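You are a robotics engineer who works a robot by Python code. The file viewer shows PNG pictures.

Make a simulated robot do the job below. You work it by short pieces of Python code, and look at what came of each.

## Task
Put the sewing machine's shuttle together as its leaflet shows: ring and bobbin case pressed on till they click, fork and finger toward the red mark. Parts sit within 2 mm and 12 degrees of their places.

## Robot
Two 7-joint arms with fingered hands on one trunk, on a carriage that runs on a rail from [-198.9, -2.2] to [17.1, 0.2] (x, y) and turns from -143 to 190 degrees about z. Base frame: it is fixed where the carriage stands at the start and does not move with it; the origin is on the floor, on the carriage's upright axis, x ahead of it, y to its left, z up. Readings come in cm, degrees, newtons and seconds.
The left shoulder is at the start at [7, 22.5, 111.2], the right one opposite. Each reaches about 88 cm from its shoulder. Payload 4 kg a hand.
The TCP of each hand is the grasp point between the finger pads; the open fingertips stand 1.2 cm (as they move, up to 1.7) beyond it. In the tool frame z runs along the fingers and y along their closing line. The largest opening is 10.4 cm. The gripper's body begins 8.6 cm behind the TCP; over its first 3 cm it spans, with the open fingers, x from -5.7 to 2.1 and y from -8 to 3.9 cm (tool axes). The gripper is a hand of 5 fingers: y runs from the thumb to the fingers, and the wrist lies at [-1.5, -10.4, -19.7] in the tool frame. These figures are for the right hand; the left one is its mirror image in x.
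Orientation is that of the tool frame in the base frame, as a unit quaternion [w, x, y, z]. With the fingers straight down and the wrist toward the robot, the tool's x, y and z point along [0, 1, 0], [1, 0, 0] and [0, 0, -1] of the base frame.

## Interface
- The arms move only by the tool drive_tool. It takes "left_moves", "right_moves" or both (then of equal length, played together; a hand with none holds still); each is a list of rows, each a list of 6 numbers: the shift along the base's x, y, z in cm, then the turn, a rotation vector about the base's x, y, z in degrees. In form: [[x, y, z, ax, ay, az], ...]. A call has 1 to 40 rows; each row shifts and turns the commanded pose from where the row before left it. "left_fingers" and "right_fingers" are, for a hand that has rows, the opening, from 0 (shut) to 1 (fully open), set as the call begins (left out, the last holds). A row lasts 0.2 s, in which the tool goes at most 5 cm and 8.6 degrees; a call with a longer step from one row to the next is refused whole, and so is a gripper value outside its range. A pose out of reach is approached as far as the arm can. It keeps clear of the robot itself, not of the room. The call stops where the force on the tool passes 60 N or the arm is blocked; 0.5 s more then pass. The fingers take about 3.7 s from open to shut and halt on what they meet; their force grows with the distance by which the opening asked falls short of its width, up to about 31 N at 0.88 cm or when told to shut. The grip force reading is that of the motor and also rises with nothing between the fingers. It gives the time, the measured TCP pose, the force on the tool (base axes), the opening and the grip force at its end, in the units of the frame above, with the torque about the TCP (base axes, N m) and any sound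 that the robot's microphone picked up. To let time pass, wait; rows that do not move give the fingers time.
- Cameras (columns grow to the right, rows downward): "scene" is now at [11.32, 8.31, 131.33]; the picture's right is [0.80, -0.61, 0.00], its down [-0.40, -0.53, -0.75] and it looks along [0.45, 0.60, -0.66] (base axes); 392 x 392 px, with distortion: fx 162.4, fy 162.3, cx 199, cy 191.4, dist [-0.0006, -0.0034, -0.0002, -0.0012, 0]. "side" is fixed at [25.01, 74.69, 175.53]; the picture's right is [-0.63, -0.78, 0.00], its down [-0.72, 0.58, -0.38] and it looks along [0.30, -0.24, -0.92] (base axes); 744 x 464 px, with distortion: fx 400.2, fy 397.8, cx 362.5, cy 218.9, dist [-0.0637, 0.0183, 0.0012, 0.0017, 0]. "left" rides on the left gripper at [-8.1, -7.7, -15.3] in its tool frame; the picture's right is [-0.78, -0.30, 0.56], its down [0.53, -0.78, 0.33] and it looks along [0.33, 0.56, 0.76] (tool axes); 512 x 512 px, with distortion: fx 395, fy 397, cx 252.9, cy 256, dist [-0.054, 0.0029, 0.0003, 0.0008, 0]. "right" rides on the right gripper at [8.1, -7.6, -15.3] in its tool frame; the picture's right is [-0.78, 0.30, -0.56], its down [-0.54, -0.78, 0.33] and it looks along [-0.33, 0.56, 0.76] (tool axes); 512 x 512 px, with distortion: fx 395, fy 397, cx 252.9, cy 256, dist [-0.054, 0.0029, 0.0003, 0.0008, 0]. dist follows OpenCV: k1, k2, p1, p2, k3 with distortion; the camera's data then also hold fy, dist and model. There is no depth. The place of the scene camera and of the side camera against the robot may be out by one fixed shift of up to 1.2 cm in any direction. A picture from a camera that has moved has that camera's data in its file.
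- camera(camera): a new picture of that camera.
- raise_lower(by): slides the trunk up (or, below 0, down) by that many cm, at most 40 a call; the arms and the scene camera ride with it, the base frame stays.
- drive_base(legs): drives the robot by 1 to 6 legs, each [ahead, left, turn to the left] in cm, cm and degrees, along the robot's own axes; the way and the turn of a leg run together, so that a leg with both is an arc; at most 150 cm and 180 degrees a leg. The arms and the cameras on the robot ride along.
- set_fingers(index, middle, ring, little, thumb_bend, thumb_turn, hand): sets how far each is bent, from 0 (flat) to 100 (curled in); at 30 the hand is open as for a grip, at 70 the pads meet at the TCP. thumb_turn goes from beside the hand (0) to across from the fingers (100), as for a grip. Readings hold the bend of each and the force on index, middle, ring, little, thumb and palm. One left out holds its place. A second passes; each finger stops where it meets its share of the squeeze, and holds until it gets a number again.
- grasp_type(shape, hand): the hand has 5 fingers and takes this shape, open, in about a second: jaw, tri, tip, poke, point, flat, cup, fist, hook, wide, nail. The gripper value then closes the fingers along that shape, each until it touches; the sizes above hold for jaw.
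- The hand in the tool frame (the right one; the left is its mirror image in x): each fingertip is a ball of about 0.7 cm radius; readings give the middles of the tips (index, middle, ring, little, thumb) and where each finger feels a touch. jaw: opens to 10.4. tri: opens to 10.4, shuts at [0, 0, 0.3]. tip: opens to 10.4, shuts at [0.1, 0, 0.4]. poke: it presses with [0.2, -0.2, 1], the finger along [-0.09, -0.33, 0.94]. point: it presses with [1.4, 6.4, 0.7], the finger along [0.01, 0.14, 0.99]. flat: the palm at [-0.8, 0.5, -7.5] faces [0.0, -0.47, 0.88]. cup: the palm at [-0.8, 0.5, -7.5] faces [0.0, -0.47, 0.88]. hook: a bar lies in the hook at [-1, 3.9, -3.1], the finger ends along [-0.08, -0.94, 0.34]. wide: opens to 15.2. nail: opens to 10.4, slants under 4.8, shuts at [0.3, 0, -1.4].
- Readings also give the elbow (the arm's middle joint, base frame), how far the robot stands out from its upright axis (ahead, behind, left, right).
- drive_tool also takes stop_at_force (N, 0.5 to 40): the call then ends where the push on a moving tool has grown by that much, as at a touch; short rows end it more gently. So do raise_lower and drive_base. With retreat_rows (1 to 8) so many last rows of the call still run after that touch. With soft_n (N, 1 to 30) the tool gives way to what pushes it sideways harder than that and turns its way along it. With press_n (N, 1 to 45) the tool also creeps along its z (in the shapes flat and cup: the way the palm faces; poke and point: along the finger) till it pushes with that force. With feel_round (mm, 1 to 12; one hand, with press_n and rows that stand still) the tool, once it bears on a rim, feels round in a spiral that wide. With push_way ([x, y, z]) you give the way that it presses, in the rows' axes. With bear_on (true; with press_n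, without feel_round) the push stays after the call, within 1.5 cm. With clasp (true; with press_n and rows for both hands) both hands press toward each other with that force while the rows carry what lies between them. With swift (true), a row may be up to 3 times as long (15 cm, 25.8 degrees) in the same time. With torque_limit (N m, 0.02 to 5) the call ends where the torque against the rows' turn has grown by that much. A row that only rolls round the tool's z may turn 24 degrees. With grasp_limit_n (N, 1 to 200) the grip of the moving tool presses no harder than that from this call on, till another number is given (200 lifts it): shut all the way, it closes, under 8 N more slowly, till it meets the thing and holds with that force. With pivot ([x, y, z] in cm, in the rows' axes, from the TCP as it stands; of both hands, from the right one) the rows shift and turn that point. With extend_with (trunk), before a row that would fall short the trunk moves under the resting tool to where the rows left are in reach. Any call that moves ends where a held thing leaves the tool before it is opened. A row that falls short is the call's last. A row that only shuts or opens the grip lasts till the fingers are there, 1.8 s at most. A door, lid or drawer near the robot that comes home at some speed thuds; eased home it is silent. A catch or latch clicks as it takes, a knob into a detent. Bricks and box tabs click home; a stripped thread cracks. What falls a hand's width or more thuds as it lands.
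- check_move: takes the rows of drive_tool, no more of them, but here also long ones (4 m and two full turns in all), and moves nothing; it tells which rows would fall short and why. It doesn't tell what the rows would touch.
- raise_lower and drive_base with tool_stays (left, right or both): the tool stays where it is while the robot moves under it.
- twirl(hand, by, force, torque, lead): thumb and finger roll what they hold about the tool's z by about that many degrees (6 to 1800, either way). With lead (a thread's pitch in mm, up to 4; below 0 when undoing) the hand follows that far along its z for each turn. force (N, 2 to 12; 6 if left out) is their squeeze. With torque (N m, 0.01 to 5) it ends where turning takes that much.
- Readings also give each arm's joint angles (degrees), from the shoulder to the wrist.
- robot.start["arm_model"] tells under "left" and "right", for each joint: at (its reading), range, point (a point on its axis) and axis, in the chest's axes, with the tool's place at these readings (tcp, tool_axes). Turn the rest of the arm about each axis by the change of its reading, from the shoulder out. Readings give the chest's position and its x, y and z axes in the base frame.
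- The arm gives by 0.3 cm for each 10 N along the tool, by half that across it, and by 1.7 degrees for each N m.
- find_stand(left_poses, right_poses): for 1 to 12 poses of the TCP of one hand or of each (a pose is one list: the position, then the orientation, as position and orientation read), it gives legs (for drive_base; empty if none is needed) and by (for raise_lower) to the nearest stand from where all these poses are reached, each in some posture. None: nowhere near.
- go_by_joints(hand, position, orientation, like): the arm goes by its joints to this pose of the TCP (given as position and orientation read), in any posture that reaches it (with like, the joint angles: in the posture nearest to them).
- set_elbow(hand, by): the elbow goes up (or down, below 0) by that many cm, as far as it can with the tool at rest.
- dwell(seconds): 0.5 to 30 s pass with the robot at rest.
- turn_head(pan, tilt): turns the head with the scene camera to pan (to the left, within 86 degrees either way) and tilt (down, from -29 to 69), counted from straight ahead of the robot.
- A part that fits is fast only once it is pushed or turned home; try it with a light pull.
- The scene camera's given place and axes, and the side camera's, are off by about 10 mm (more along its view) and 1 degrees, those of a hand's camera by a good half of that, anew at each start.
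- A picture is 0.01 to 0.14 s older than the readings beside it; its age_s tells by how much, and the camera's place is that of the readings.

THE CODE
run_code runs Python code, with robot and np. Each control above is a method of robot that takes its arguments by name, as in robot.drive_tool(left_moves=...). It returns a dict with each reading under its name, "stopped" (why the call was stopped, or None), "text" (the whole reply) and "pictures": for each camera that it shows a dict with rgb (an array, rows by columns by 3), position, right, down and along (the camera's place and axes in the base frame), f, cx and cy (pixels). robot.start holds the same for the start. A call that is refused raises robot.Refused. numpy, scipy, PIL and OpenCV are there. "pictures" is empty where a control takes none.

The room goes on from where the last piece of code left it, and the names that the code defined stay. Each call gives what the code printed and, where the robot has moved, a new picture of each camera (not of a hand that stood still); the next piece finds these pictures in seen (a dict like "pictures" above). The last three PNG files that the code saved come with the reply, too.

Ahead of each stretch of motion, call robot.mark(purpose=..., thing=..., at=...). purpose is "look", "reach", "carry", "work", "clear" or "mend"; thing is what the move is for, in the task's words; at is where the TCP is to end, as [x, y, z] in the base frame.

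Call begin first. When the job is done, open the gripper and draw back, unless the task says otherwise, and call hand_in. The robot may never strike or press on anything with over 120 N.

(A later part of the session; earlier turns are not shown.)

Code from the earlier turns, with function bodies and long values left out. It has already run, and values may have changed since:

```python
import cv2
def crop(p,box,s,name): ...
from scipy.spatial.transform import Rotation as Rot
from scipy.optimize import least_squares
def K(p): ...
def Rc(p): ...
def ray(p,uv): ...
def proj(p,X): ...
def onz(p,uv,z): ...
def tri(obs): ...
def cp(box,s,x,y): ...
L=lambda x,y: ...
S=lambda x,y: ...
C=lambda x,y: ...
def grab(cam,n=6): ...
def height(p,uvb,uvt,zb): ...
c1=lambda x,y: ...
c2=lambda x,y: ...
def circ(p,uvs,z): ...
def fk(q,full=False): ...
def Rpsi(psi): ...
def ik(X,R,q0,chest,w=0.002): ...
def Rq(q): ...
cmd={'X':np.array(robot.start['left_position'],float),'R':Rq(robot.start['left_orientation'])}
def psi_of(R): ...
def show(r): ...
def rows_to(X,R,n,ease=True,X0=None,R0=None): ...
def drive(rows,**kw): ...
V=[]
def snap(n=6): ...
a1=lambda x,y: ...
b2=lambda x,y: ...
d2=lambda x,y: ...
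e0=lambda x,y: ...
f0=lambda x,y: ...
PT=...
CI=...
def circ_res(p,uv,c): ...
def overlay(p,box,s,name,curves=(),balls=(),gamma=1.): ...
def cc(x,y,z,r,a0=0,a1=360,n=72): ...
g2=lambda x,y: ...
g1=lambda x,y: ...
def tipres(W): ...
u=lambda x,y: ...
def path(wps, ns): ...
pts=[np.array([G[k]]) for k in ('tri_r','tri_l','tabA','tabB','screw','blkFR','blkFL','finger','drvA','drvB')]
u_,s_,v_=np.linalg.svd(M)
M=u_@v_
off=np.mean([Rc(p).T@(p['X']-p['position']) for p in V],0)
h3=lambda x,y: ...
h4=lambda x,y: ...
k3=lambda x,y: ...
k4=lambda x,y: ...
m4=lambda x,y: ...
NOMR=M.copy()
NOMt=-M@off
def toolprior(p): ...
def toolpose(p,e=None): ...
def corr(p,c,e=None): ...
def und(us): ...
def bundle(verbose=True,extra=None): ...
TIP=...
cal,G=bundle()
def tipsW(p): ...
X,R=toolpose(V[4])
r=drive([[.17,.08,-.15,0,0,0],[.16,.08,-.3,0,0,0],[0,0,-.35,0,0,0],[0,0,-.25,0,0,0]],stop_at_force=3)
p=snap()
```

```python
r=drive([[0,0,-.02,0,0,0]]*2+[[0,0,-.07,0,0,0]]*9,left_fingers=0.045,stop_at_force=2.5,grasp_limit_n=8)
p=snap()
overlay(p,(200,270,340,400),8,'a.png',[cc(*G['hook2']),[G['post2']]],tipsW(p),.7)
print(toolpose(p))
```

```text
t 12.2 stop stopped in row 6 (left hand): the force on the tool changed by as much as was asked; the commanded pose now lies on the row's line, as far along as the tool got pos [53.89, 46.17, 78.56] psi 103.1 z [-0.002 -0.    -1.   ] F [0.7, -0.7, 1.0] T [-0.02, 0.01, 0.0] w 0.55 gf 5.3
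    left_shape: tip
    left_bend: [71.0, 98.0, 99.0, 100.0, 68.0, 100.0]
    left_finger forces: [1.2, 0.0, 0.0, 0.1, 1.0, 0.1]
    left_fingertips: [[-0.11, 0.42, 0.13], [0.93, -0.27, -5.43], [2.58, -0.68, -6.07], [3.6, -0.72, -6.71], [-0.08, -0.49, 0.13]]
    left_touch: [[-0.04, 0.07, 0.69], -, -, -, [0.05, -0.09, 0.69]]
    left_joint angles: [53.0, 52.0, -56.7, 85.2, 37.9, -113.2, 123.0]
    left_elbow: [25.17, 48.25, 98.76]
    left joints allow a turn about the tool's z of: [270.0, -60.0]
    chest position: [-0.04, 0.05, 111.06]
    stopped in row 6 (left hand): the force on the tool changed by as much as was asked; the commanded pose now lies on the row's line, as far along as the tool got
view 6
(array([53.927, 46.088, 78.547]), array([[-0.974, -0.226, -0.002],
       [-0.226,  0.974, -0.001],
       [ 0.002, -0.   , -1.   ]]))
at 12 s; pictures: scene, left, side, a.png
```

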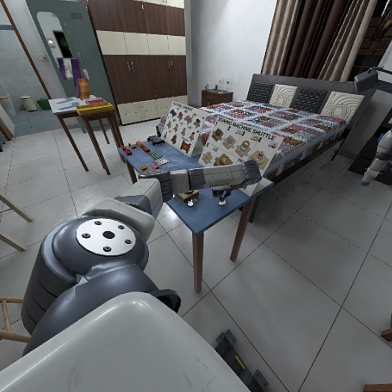

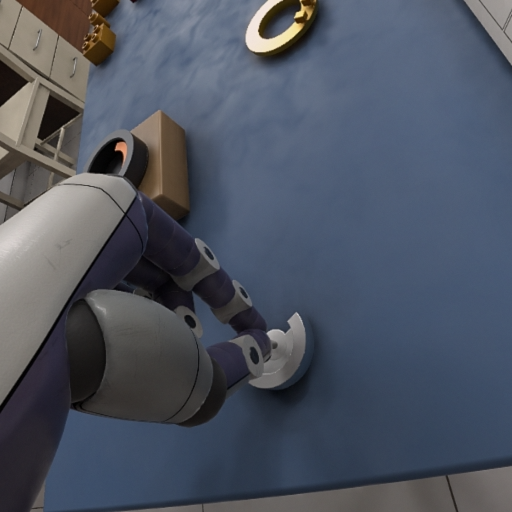

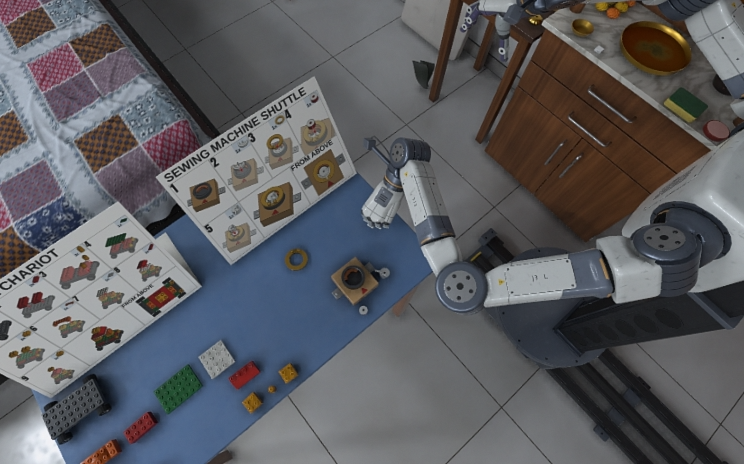

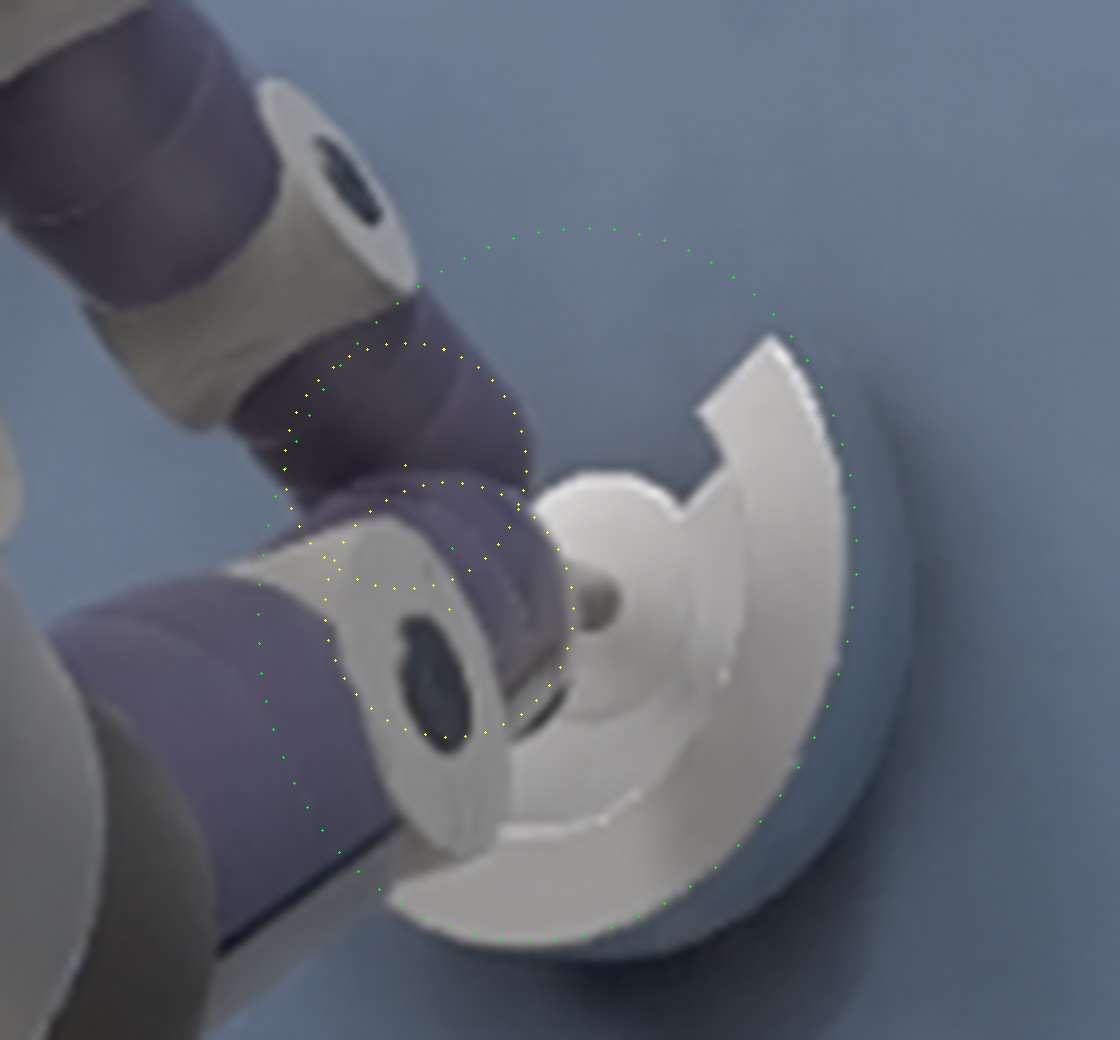

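```python
cmd['R']=Rpsi(103)
r=drive([[0,0,0,0,0,0]]*3+[[0,0,-.08,0,0,0]]*11,left_fingers=0.07,stop_at_force=3)
p=snap()
overlay(p,(200,270,340,400),8,'a.png',[cc(*G['hook2']),[G['post2']]],tipsW(p),.7)
print(toolpose(p))
```

```text
t 15.3 stop None pos [54.03, 46.12, 77.62] psi 103.1 z [-0.002 -0.    -1.   ] F [-0.3, -0.1, 1.0] T [-0.04, -0.01, 0.01] w 0.77 gf 0.0
    left_shape: tip
    left_bend: [70.0, 96.0, 98.0, 98.0, 67.0, 100.0]
    left_finger forces: [1.3, 0.1, 0.0, 0.0, 1.9, 0.0]
    left_fingertips: [[-0.06, 0.67, 0.32], [0.91, -0.35, -5.24], [2.53, -0.62, -6.05], [3.74, -0.83, -6.52], [-0.02, -0.85, 0.08]]
    left_touch: [[0.08, 0.22, 0.35], -, -, -, [-0.01, -0.63, 0.38]]
    left_joint angles: [52.3, 51.7, -56.8, 84.6, 37.5, -112.3, 123.2]
    left_elbow: [25.22, 48.06, 98.26]
    left joints allow a turn about the tool's z of: [270.0, -60.0]
    chest position: [-0.04, 0.05, 111.06]
view 7
(array([54.044, 46.035, 77.658]), array([[-0.974, -0.226, -0.002],
       [-0.226,  0.974, -0.002],
       [ 0.002, -0.001, -1.   ]]))
at 15 s; pictures: scene, left, side, a.png
```

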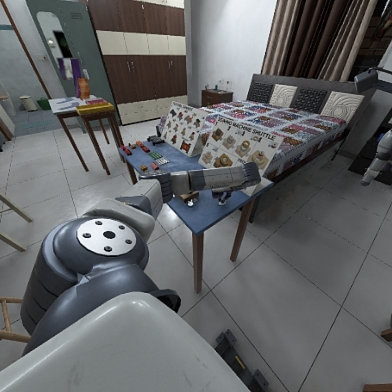

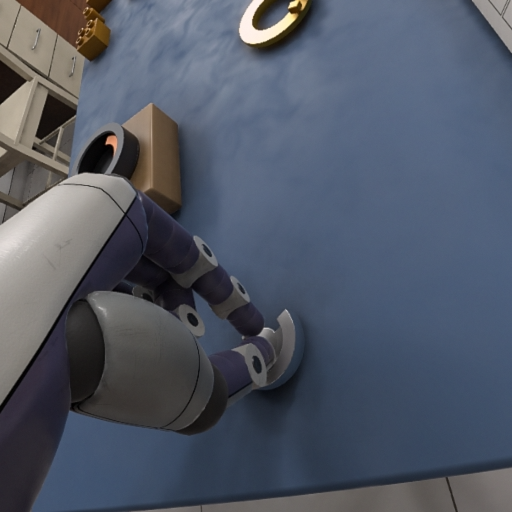

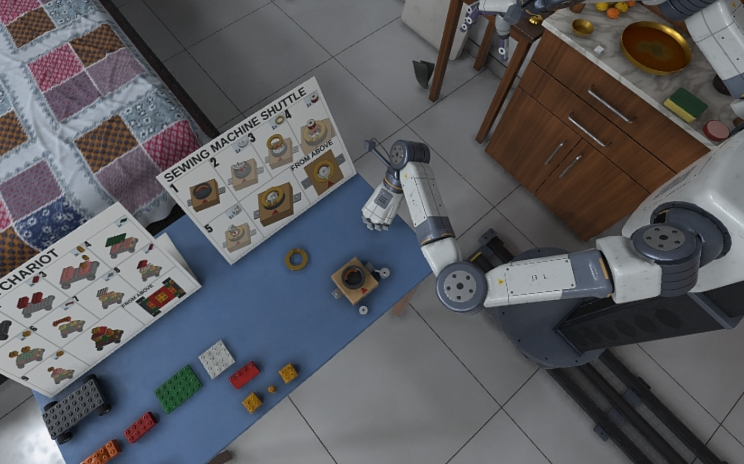

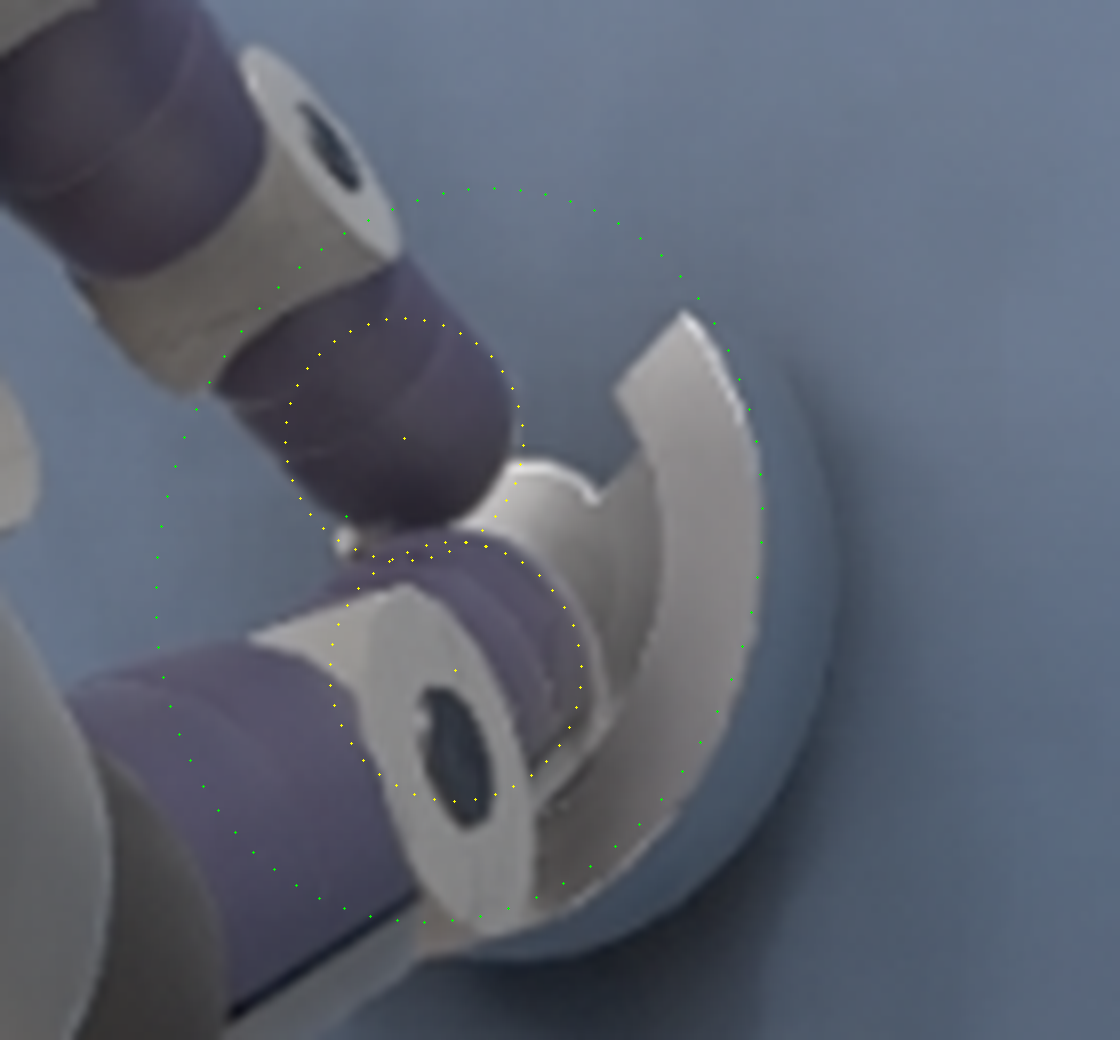

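```python
r=drive([[0,0,0,0,0,0]]*2,left_fingers=0.0,grasp_limit_n=12)
p=snap(3)
overlay(p,(200,270,340,400),8,'a.png',[],tipsW(p),.7)
robot.mark(purpose='carry',thing='shuttle hook',at=[44.95,60.5,80.5])
r=drive([[0,0,.15,0,0,0],[0,0,.4,0,0,0],[0,0,.7,0,0,0],[-.1,.1,.8,0,0,0],[-.2,.3,.7,0,0,0]])
p=snap()
overlay(p,(200,270,340,400),8,'b.png',[],tipsW(p),.7)
```

```text
t 16.5 stop None pos [53.99, 46.13, 77.62] psi 103.1 z [-0.002 -0.002 -1.   ] F [-0.4, -1.0, 2.0] T [-0.04, -0.02, 0.01] w 0.0 gf 11.9
    left_mean force: [0.0, 0.48, 1.54]
    left_shape: tip
    left_bend: [71.0, 94.0, 96.0, 97.0, 69.0, 100.0]
    left_finger forces: [0.0, 0.0, 0.0, 0.0, 0.0, 0.1]
    left_fingertips: [[-0.19, -0.05, 0.27], [0.87, -0.39, -4.78], [2.47, -0.69, -5.69], [3.59, -0.77, -6.28], [0.08, -0.77, 0.16]]
    left_joint angles: [52.3, 51.7, -56.8, 84.6, 37.6, -112.2, 123.2]
    left_elbow: [25.22, 48.06, 98.26]
    left joints allow a turn about the tool's z of: [270.0, -60.0]
    chest position: [-0.07, 0.05, 111.07]
view 8
t 17.5 stop stopped in row 4 (left hand): the held thing left the tool; the commanded pose is now the measured one pos [53.78, 46.17, 79.04] psi 103.1 z [-0.002 -0.    -1.   ] F [-1.2, -0.3, 0.4] T [0.0, -0.01, -0.03] w 0.0 gf 12.5
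    left_shape: tip
    left_bend: [71.0, 95.0, 97.0, 98.0, 70.0, 100.0]
    left_finger forces: [0.0, 0.0, 0.0, 0.0, 0.1, 0.0]
    left_fingertips: [[-0.19, -0.05, 0.27], [0.91, -0.4, -4.95], [2.41, -0.72, -5.76], [3.61, -0.75, -6.47], [0.71, -0.29, 0.2]]
    left_joint angles: [53.1, 52.3, -56.1, 85.8, 38.0, -113.8, 122.7]
    left_elbow: [25.31, 48.28, 98.93]
    left joints allow a turn about the tool's z of: [270.0, -60.0]
    chest position: [-0.04, 0.05, 111.06]
    stopped in row 4 (left hand): the held thing left the tool; the commanded pose is now the measured one
view 9
at 18 s; pictures: scene, left, side, a.png, b.png
```

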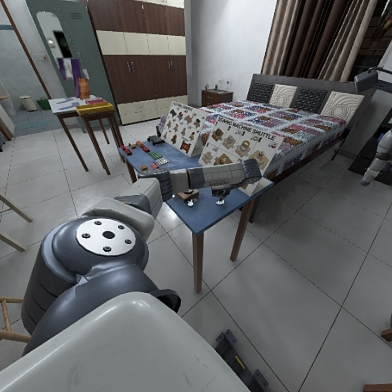

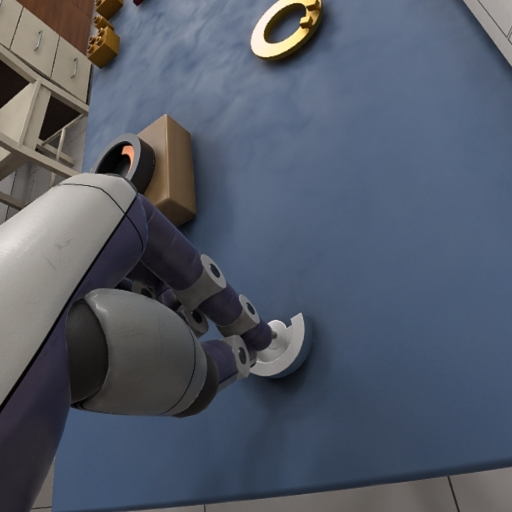

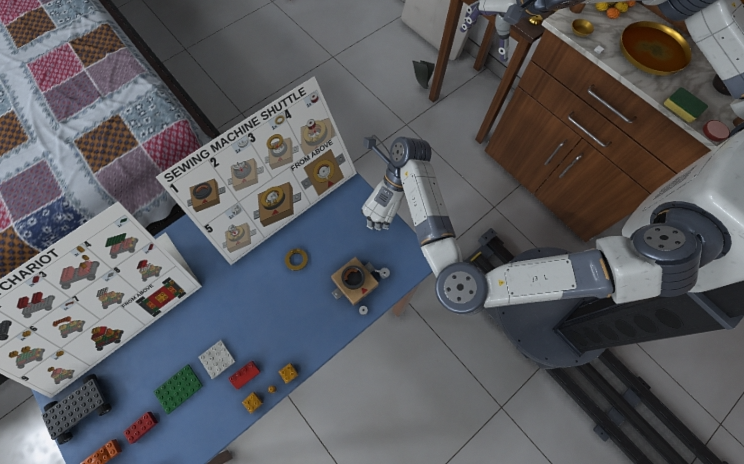

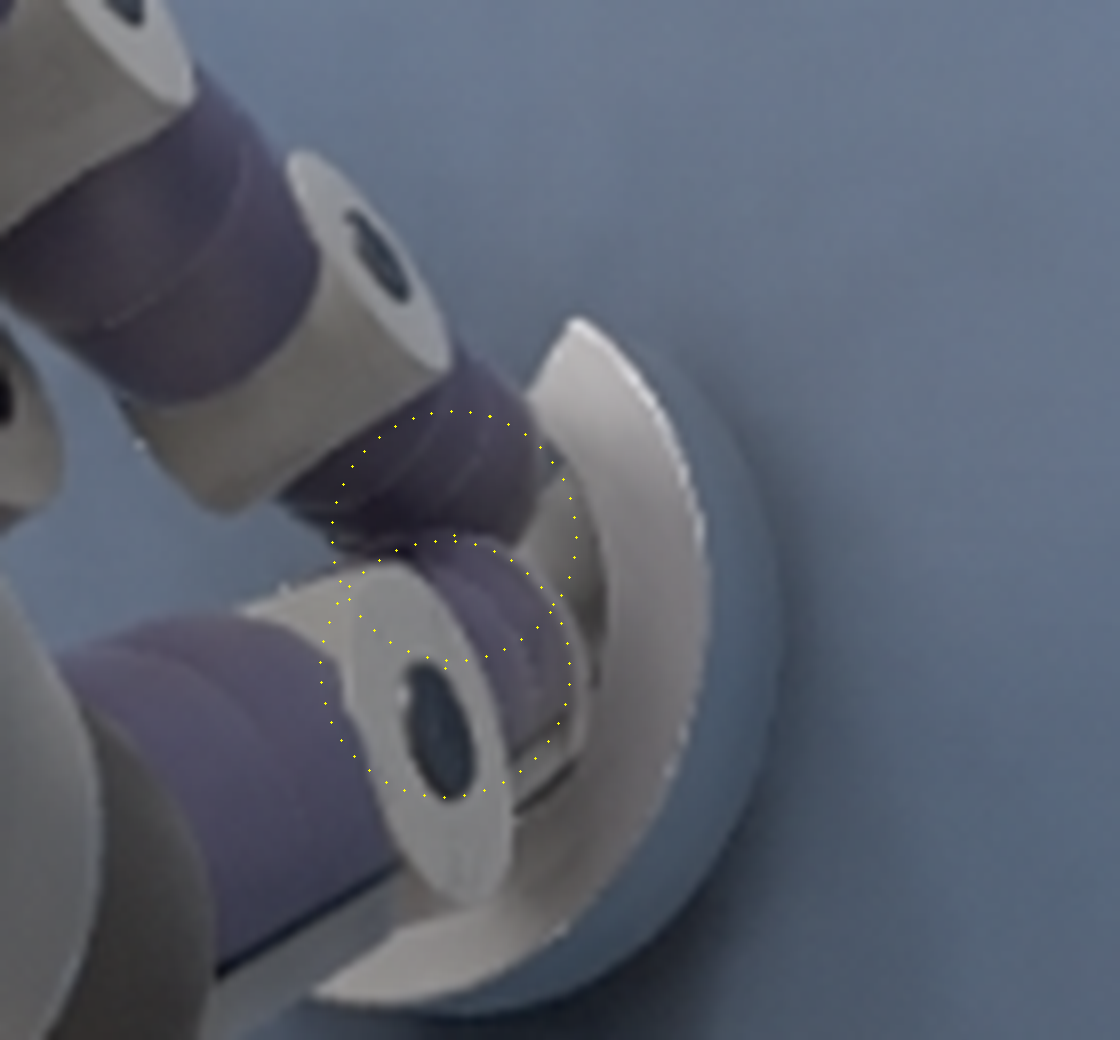

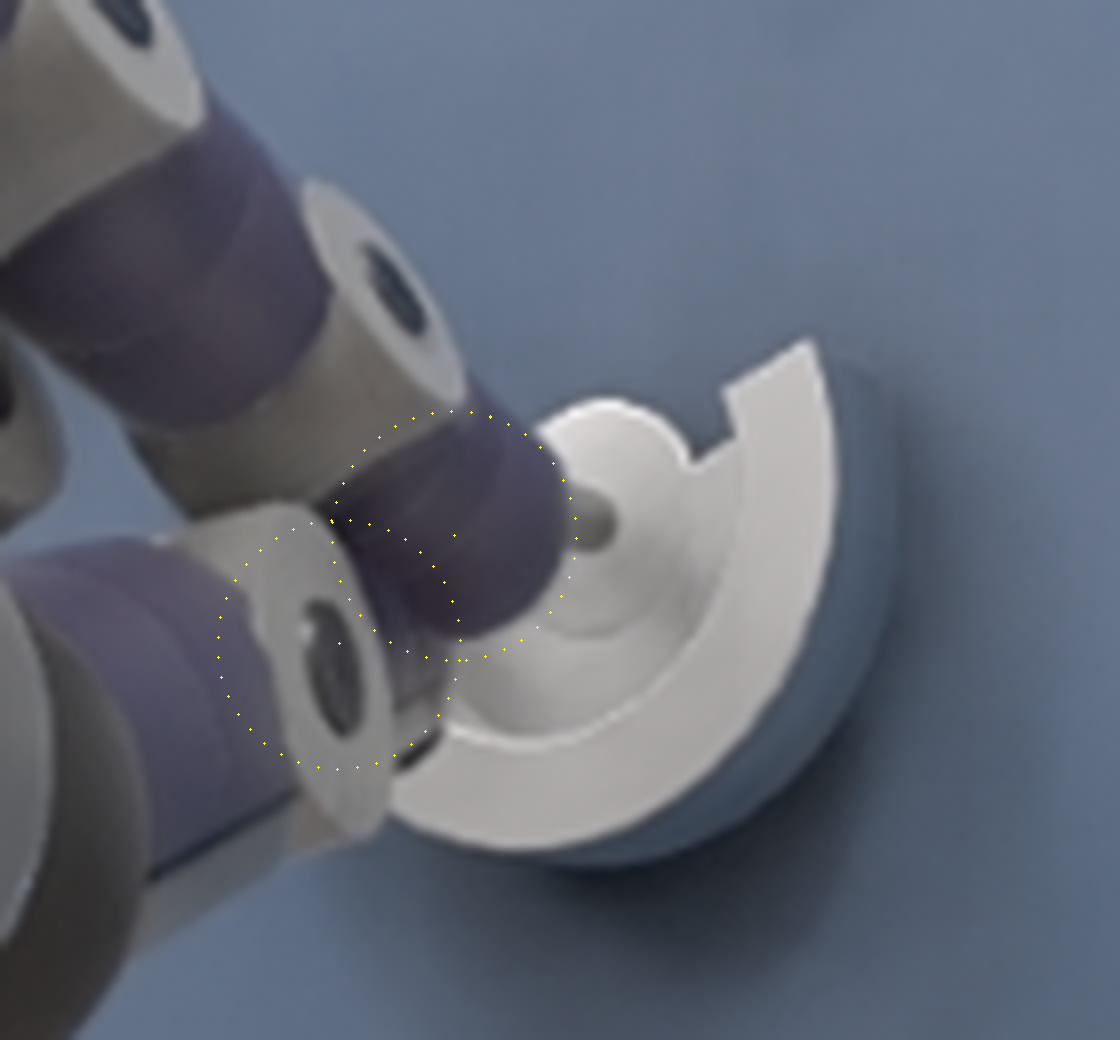

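```python
robot.mark(purpose='mend',thing='shuttle hook',at=[53.5,46.6,79.9])
r=drive(path([([53.55,46.55,79.9],100)],[3]))
show(robot.grasp_type(shape='tri',hand='left'))
p=snap()
overlay(p,(200,270,340,400),8,'a.png',[],[],.7)
```

```text
max step 0.46604323436382966 1.485916826254954
t 19.6 stop None pos [53.5, 46.55, 80.03] psi 100.0 z [-0.004 -0.002 -1.   ] F [0.6, -0.6, -0.4] T [-0.02, 0.01, 0.0] w 0.0 gf 2.9
    left_shape: tip
    left_bend: [71.0, 95.0, 97.0, 98.0, 73.0, 100.0]
    left_finger forces: [0.0, 0.0, 0.1, 0.0, 0.0, 0.0]
    left_fingertips: [[-0.39, 0.11, 0.34], [0.95, -0.41, -5.08], [2.53, -0.61, -5.93], [3.61, -0.68, -6.5], [0.47, -0.31, 0.07]]
    left_joint angles: [53.1, 54.2, -56.0, 88.2, 38.2, -113.2, 120.4]
    left_elbow: [24.59, 49.17, 99.32]
    left joints allow a turn about the tool's z of: [270.0, -60.0]
    chest position: [-0.02, 0.06, 111.06]
t 20.5 stop None pos [53.51, 46.55, 80.03] psi 100.2 z [-0.004 -0.    -1.   ] F [0.7, -0.1, -0.8] T [0.04, 0.02, -0.02] w 9.53 gf 0.1
    left_shape: tri
    left_bend: [33.0, 33.0, 96.0, 97.0, 35.0, 99.0]
    left_finger forces: [0.0, 0.0, 0.1, 0.0, 0.0, 0.0]
    left_fingertips: [[-0.97, 5.32, 0.51], [0.9, 5.49, 0.43], [2.44, -0.67, -5.71], [3.73, -0.72, -6.33], [0.13, -5.75, 0.19]]
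    left_joint angles: [53.1, 54.1, -56.0, 88.2, 38.2, -113.2, 120.4]
    left_elbow: [24.59, 49.17, 99.32]
    chest position: [-0.03, 0.06, 111.06]
view 10
at 21 s; pictures: scene, left, side, a.png
```

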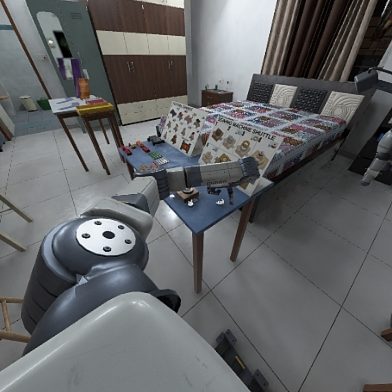

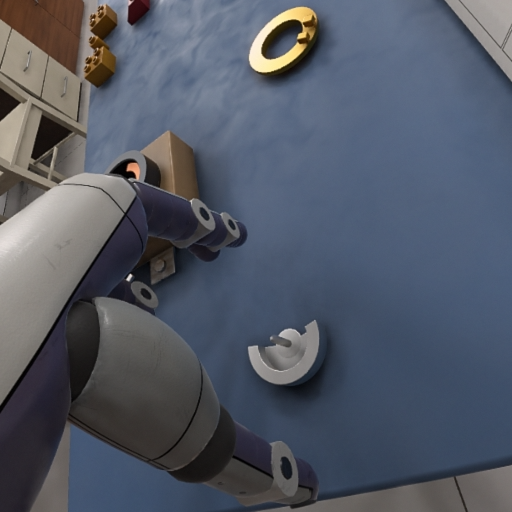

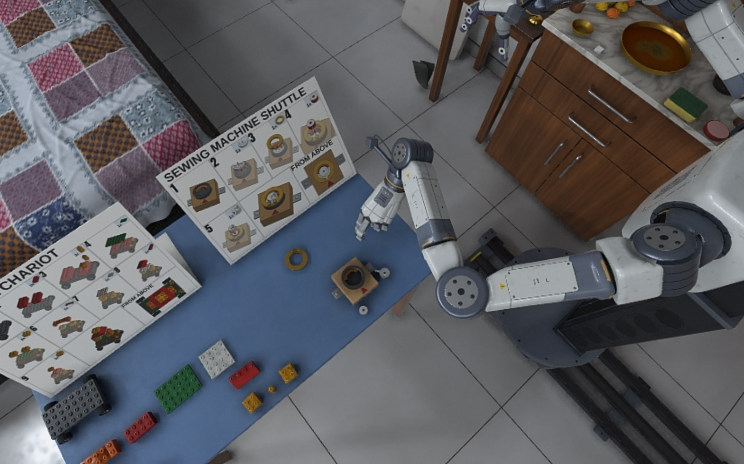

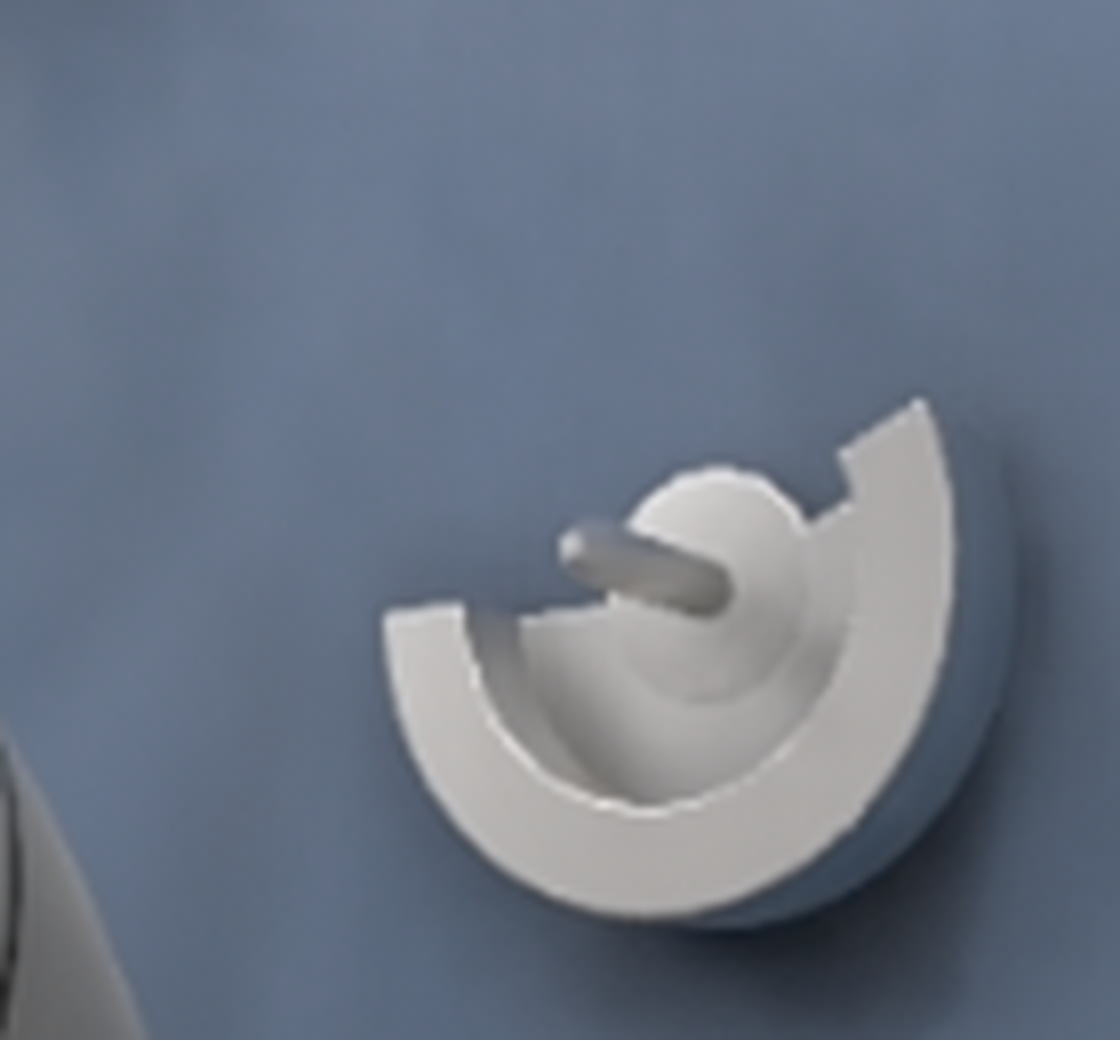

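```python
def kk(i): return lambda x,y:(i,cp((200,270),8,x,y))
k10=kk(10);k5=kk(5);k6=kk(6)
def hookfit(p,outer,top=None,base=None,tips=None,fixz=None,tilt=False):
    # pose of the hook's rim top in the tool frame
    ct=NOMt+cal[:3];cR=Rot.from_rotvec(np.radians(cal[3:])).as_matrix()@NOMR
    w={k:p[k] for k in ('f','fy','cx','cy','dist')};w['position']=ct;w['right'],w['down'],w['along']=cR.T
    Rt=toolpose(p)[1];n0=Rt.T@[0,0,-1.]
    def f(x):
        n=n0+[x[4],x[5],0];n/=np.linalg.norm(n);r=[]
        for u in outer:
            o,d=ray(w,u);X=o+d*((x[:3]-o)@n)/(d@n);r.append((np.linalg.norm(X-x[:3])-2.124)*20)
        if top: r+=list(proj(w,x[:3]-n*.89)[0]-top)
        if base: r+=list(proj(w,x[:3]+n*.8)[0]-base)
        e1=np.cross([0,1,0],n);e1/=np.linalg.norm(e1);e2=np.cross(n,e1)
        for s,u in (tips or []):
            a=np.radians(-90+x[3]+s*100.5);r+=list(proj(w,x[:3]+2.124*(np.cos(a)*e1+np.sin(a)*e2))[0]-u)
        r+=[x[4]*(1 if tilt else 300),x[5]*(1 if tilt else 300),x[3]*1e-3]
        if fixz is not None: r.append((x[2]-fixz)*20)
        return r
    s=least_squares(f,[0,0,1,0,0,0]);print('hook in tool',s.x,'rms',np.sqrt(np.mean(s.fun**2)));return s.x
U=lambda x,y:cp((200,270),8,x,y)
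o10=[U(*a) for a in [(945,470),(953,560),(920,715),(850,830),(745,900),(640,917),(520,882),(425,780),(392,680)]]
o6=[U(*a) for a in [(820,415),(848,540),(825,690),(750,835),(640,925),(530,948),(440,930)]]
o7=[U(*a) for a in [(735,395),(765,530),(745,680),(680,810),(590,897)]]
for fz in (None,1):
    x6=hookfit(V[6],o6,None,U(592,600),[(-1,U(773,336))],fixz=fz and toolpose(V[6])[0][2]-77.1)
    x7=hookfit(V[7],o7,U(343,541),None,[(-1,U(686,309))],fixz=fz and toolpose(V[7])[0][2]-77.1)
    x10=hookfit(V[10],o10,U(570,546),U(707,587),[(-1,U(921,396)),(1,U(383,614))],fixz=fz and toolpose(V[10])[0][2]-77.1)
X,R=toolpose(V[10]);print(X,X+R@x10[:3],psi_of(R),cmd['X'])
```

```text
hook in tool [-0.007 -0.032  1.358 -3.817  0.     0.   ] rms 0.35763679964647155
hook in tool [-0.021 -0.191  0.227 -4.656  0.     0.   ] rms 0.19229308161099398
hook in tool [-0.133  0.248  2.803  8.967 -0.001  0.   ] rms 0.4469756471497101
hook in tool [ 0.029 -0.003  1.445 -4.177  0.     0.   ] rms 0.35437700099370206
hook in tool [ 0.115 -0.062  0.548 -5.592  0.     0.   ] rms 0.37752305324581115
hook in tool [-0.119  0.259  2.834  8.948 -0.     0.   ] rms 0.43872720484667466
[53.535 46.586 79.938] [53.595 46.859 77.103] 100.18873223414815 [53.55 46.55 79.9 ]
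at 21 s; pictures: none, as the robot has not moved
```

```python
robot.mark(purpose='mend',thing='shuttle hook',at=[53.55,46.95,77.75])
show(robot.grasp_type(shape='tip',hand='left'))
r=drive(path([(cmd['X']+[0.0,.37,-1.1],91.2)],[14])+[[0,0,0,0,0,0]],left_fingers=0.075,grasp_limit_n=3)
p=snap()
overlay(p,(200,270,340,400),8,'a.png',[],tipsW(p),.7)
print(toolpose(p)[0])
```

```text
t 21.8 stop None pos [53.51, 46.54, 80.04] psi 100.2 z [-0.004 -0.    -1.   ] F [-1.0, 0.5, 0.1] T [0.04, 0.02, 0.0] w 9.91 gf 0.0
    left_shape: tip
    left_bend: [30.0, 92.0, 95.0, 96.0, 33.0, 97.0]
    left_finger forces: [0.0, 0.0, 0.1, 0.1, 0.0, 0.1]
    left_fingertips: [[-0.04, 5.79, 0.22], [0.89, -0.46, -4.47], [2.6, -0.63, -5.51], [3.61, -0.77, -6.19], [-0.03, -6.02, 0.17]]
    left_joint angles: [53.1, 54.1, -56.0, 88.2, 38.2, -113.2, 120.4]
    left_elbow: [24.59, 49.17, 99.32]
    chest position: [-0.03, 0.06, 111.06]
max step 0.12349984737237268 0.9364431486880425
t 25.3 stop None pos [53.59, 46.87, 78.82] psi 91.4 z [-0.004 -0.004 -1.   ] F [-0.5, 0.1, -0.7] T [0.01, 0.0, -0.02] w 0.82 gf 0.2
    left_shape: tip
    left_bend: [68.0, 95.0, 97.0, 98.0, 67.0, 100.0]
    left_finger forces: [0.0, 0.0, 0.0, 0.0, 0.0, 0.0]
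    left_fingertips: [[-0.08, 0.85, 0.37], [0.77, -0.45, -5.01], [2.49, -0.7, -5.8], [3.55, -0.81, -6.32], [0.05, -0.96, 0.19]]
    left_joint angles: [51.4, 56.6, -57.0, 90.9, 36.9, -107.1, 114.5]
    left_elbow: [23.54, 49.93, 99.3]
    left joints allow a turn about the tool's z of: [260.0, -70.0]
    chest position: [-0.03, 0.06, 111.06]
view 11
[53.614 46.826 78.83 ]
at 25 s; pictures: scene, left, side, a.png
```

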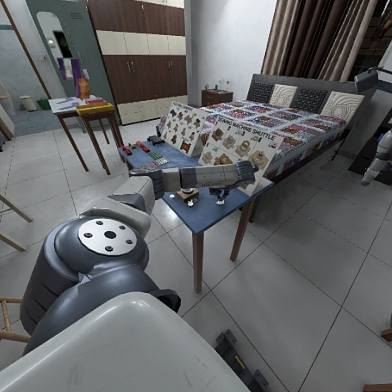

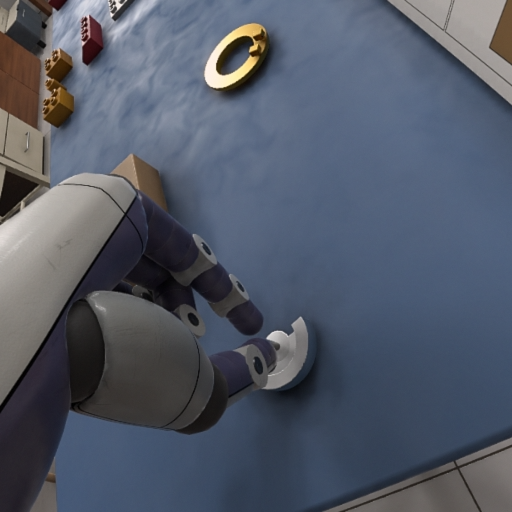

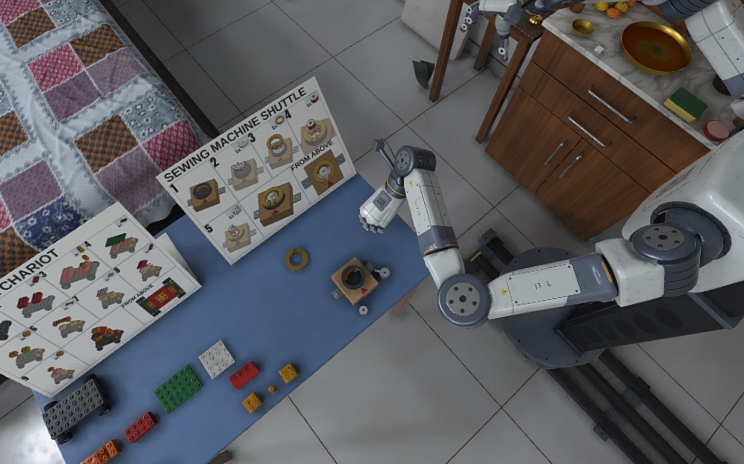

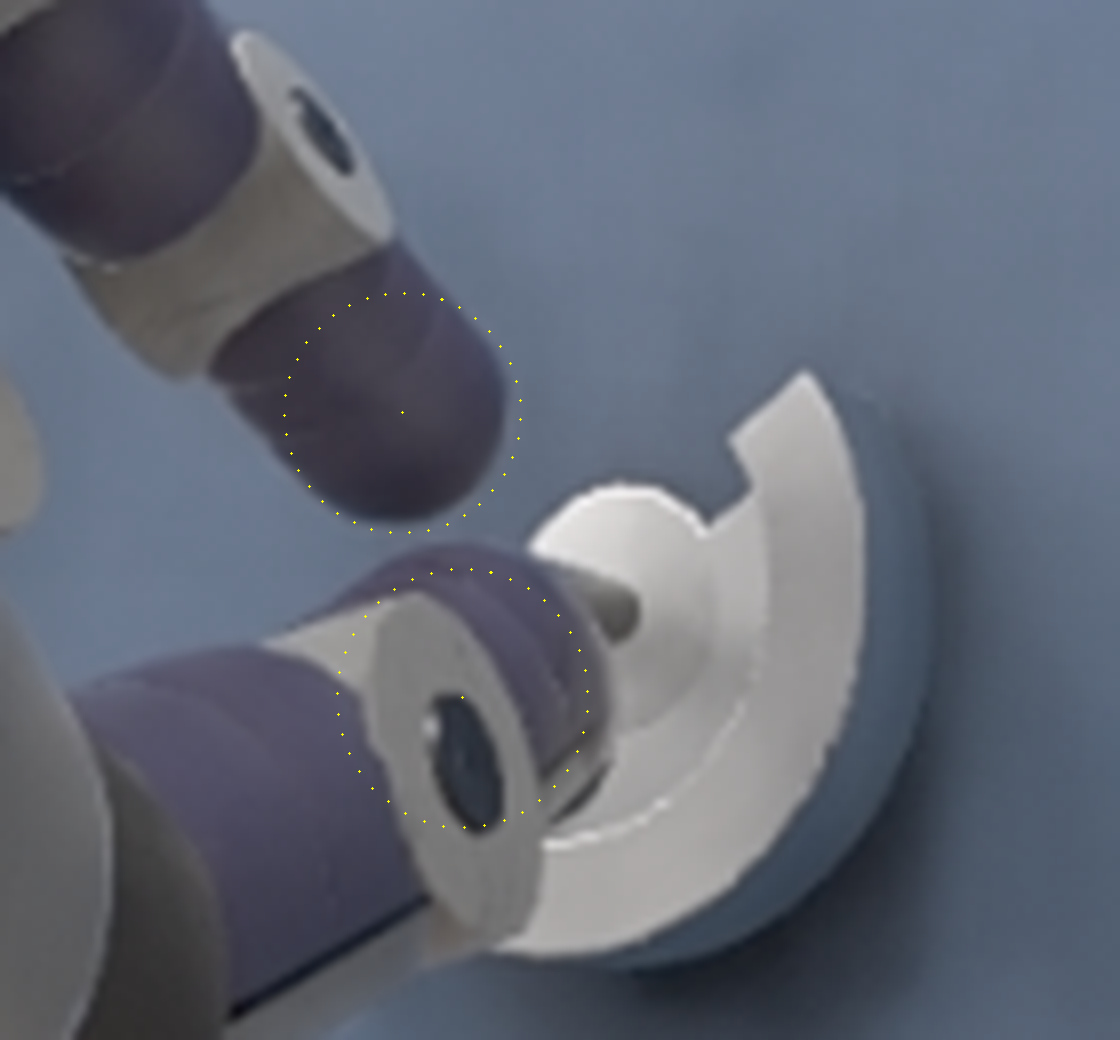

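```python
o11=[U(*a) for a in [(848,450),(864,545),(852,675),(800,800),(715,898),(620,944),(540,955)]]
for fz in (None,1):
    x11=hookfit(V[11],o11,None,U(611,610),[(-1,U(806,368))],fixz=fz and toolpose(V[11])[0][2]-77.12)
```

```text
hook in tool [-0.058 -0.109  1.43   1.067  0.     0.   ] rms 0.2475577494509712
hook in tool [ 0.052 -0.017  1.705  0.063  0.     0.   ] rms 0.3116757249363549
at 25 s; pictures: none, as the robot has not moved
```

```python
robot.mark(purpose='reach',thing='shuttle hook',at=[53.55,46.87,77.75])
r=drive([[-.03,0,-.15,0,0,0]]*2+[[0,0,-.125,0,0,0]]*6,stop_at_force=4)
p=snap()
overlay(p,(200,270,340,400),8,'a.png',[],tipsW(p),.7)
print(toolpose(p)[0])
```

```text
t 27.6 stop stopped in row 8 (left hand): the force on the tool changed by as much as was asked; the commanded pose now lies on the row's line, as far along as the tool got pos [53.55, 46.89, 78.01] psi 91.4 z [-0.004 -0.004 -1.   ] F [-0.1, 0.4, -0.4] T [-0.01, -0.02, -0.01] w 0.72 gf 0.1
    left_shape: tip
    left_bend: [66.0, 93.0, 95.0, 96.0, 67.0, 100.0]
    left_finger forces: [0.0, 0.1, 0.0, 0.0, 0.0, 0.0]
    left_fingertips: [[-0.09, 0.91, 0.42], [0.8, -0.39, -4.75], [2.51, -0.74, -5.63], [3.69, -0.79, -6.19], [0.04, -1.28, 0.21]]
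    left_joint angles: [50.5, 56.5, -57.0, 90.6, 36.6, -106.3, 114.8]
    left_elbow: [23.17, 49.92, 99.36]
    left joints allow a turn about the tool's z of: [260.0, -70.0]
    chest position: [-0.04, 0.04, 111.06]
    stopped in row 8 (left hand): the force on the tool changed by as much as was asked; the commanded pose now lies on the row's line, as far along as the tool got
view 12
[53.499 46.879 78.003]
at 28 s; pictures: scene, left, side, a.png
```

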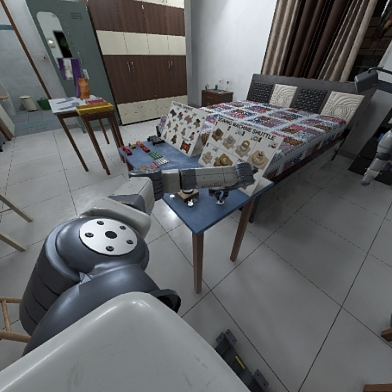

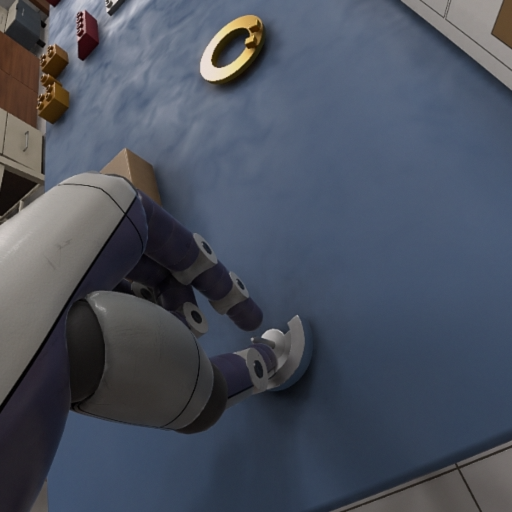

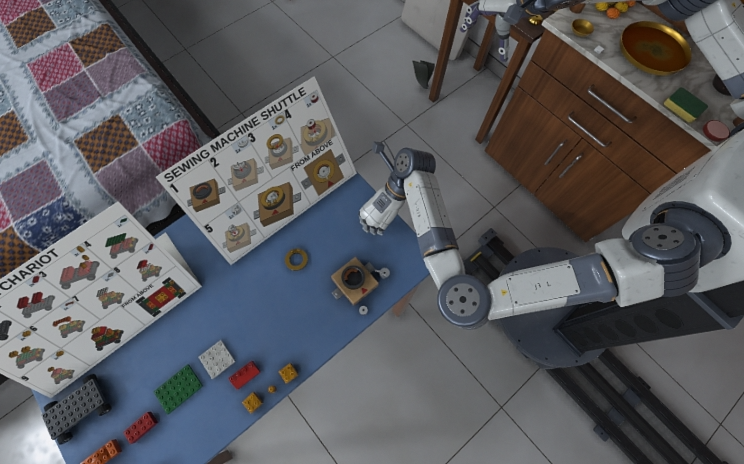

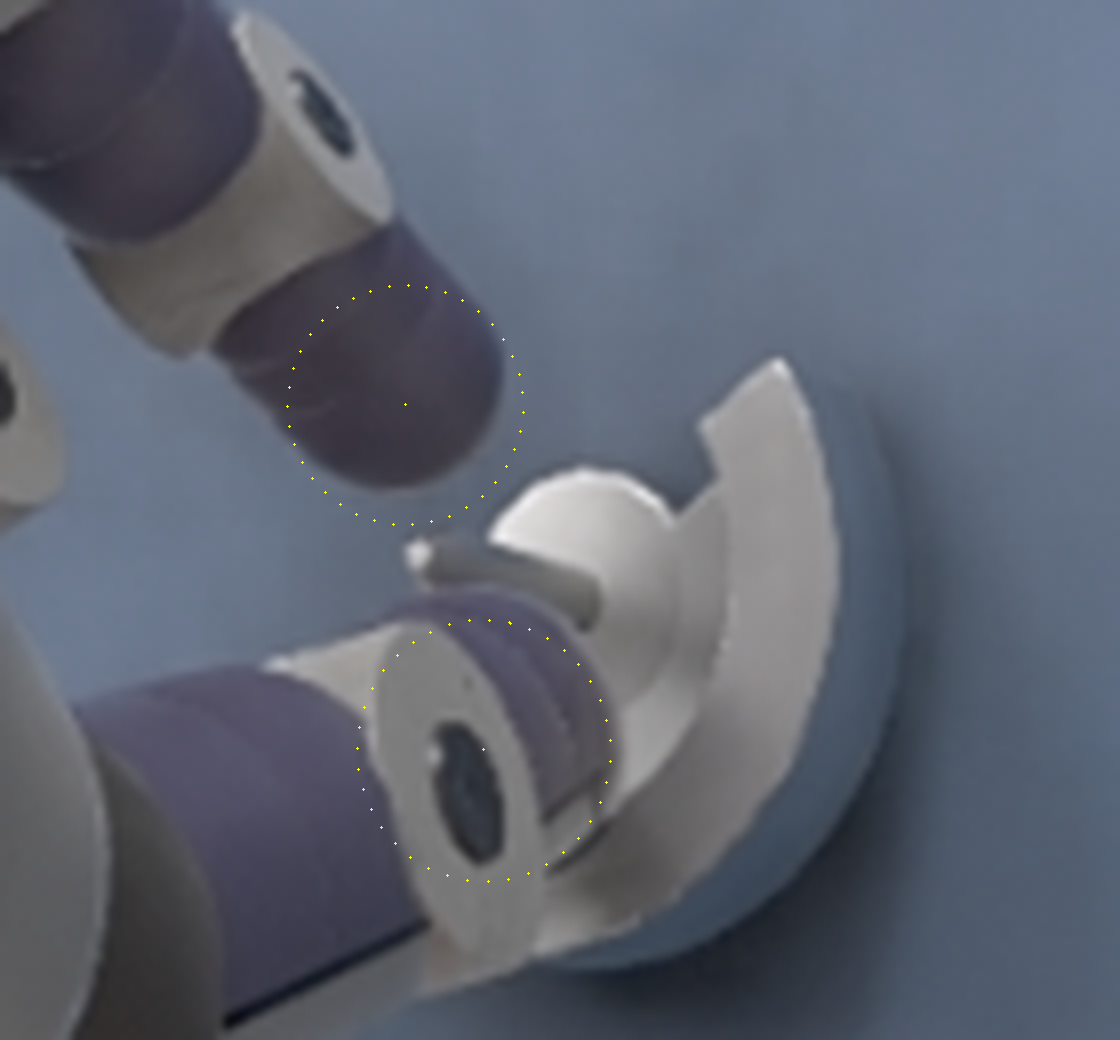

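```python
o12=[U(*a) for a in [(818,440),(838,560),(820,690),(775,795),(700,880),(620,928),(550,952)]]
for fz in (None,1):
    x12=hookfit(V[12],o12,U(417,552),U(574,600),[(-1,U(781,355))],fixz=fz and toolpose(V[12])[0][2]-77.15)
print(cmd)
```

```text
hook in tool [-0.247 -0.291  0.594  2.77   0.     0.   ] rms 0.3715967793979382
hook in tool [-0.143 -0.201  0.842  2.006  0.     0.   ] rms 0.4434667736726541
{'X': array([53.55, 46.89, 78.01]), 'R': array([[-1.   , -0.024, -0.004],
       [-0.024,  1.   , -0.004],
       [ 0.004, -0.004, -1.   ]])}
at 28 s; pictures: none, as the robot has not moved
```

```python
r=drive([[.11,-.05,-.06,0,0,0]])
p=snap()
overlay(p,(200,270,340,400),8,'a.png',[],tipsW(p),.7)
print(toolpose(p)[0])
```

```text
t 28.3 stop None pos [53.59, 46.97, 77.99] psi 91.4 z [-0.004 -0.004 -1.   ] F [0.0, -0.1, -0.5] T [0.01, -0.03, -0.01] w 0.72 gf 0.0
    left_shape: tip
    left_bend: [66.0, 93.0, 95.0, 96.0, 67.0, 100.0]
    left_finger forces: [0.0, 0.0, 0.0, 0.0, 0.2, 0.0]
    left_fingertips: [[-0.09, 0.91, 0.42], [0.8, -0.39, -4.75], [2.51, -0.74, -5.63], [3.69, -0.79, -6.19], [0.04, -1.28, 0.21]]
    left_joint angles: [50.5, 56.3, -57.0, 90.4, 36.5, -106.2, 114.8]
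    left_elbow: [23.13, 49.82, 99.16]
    left joints allow a turn about the tool's z of: [260.0, -70.0]
    chest position: [-0.03, 0.06, 111.06]
view 13
[53.622 46.965 78.023]
at 28 s; pictures: scene, side, a.png
```

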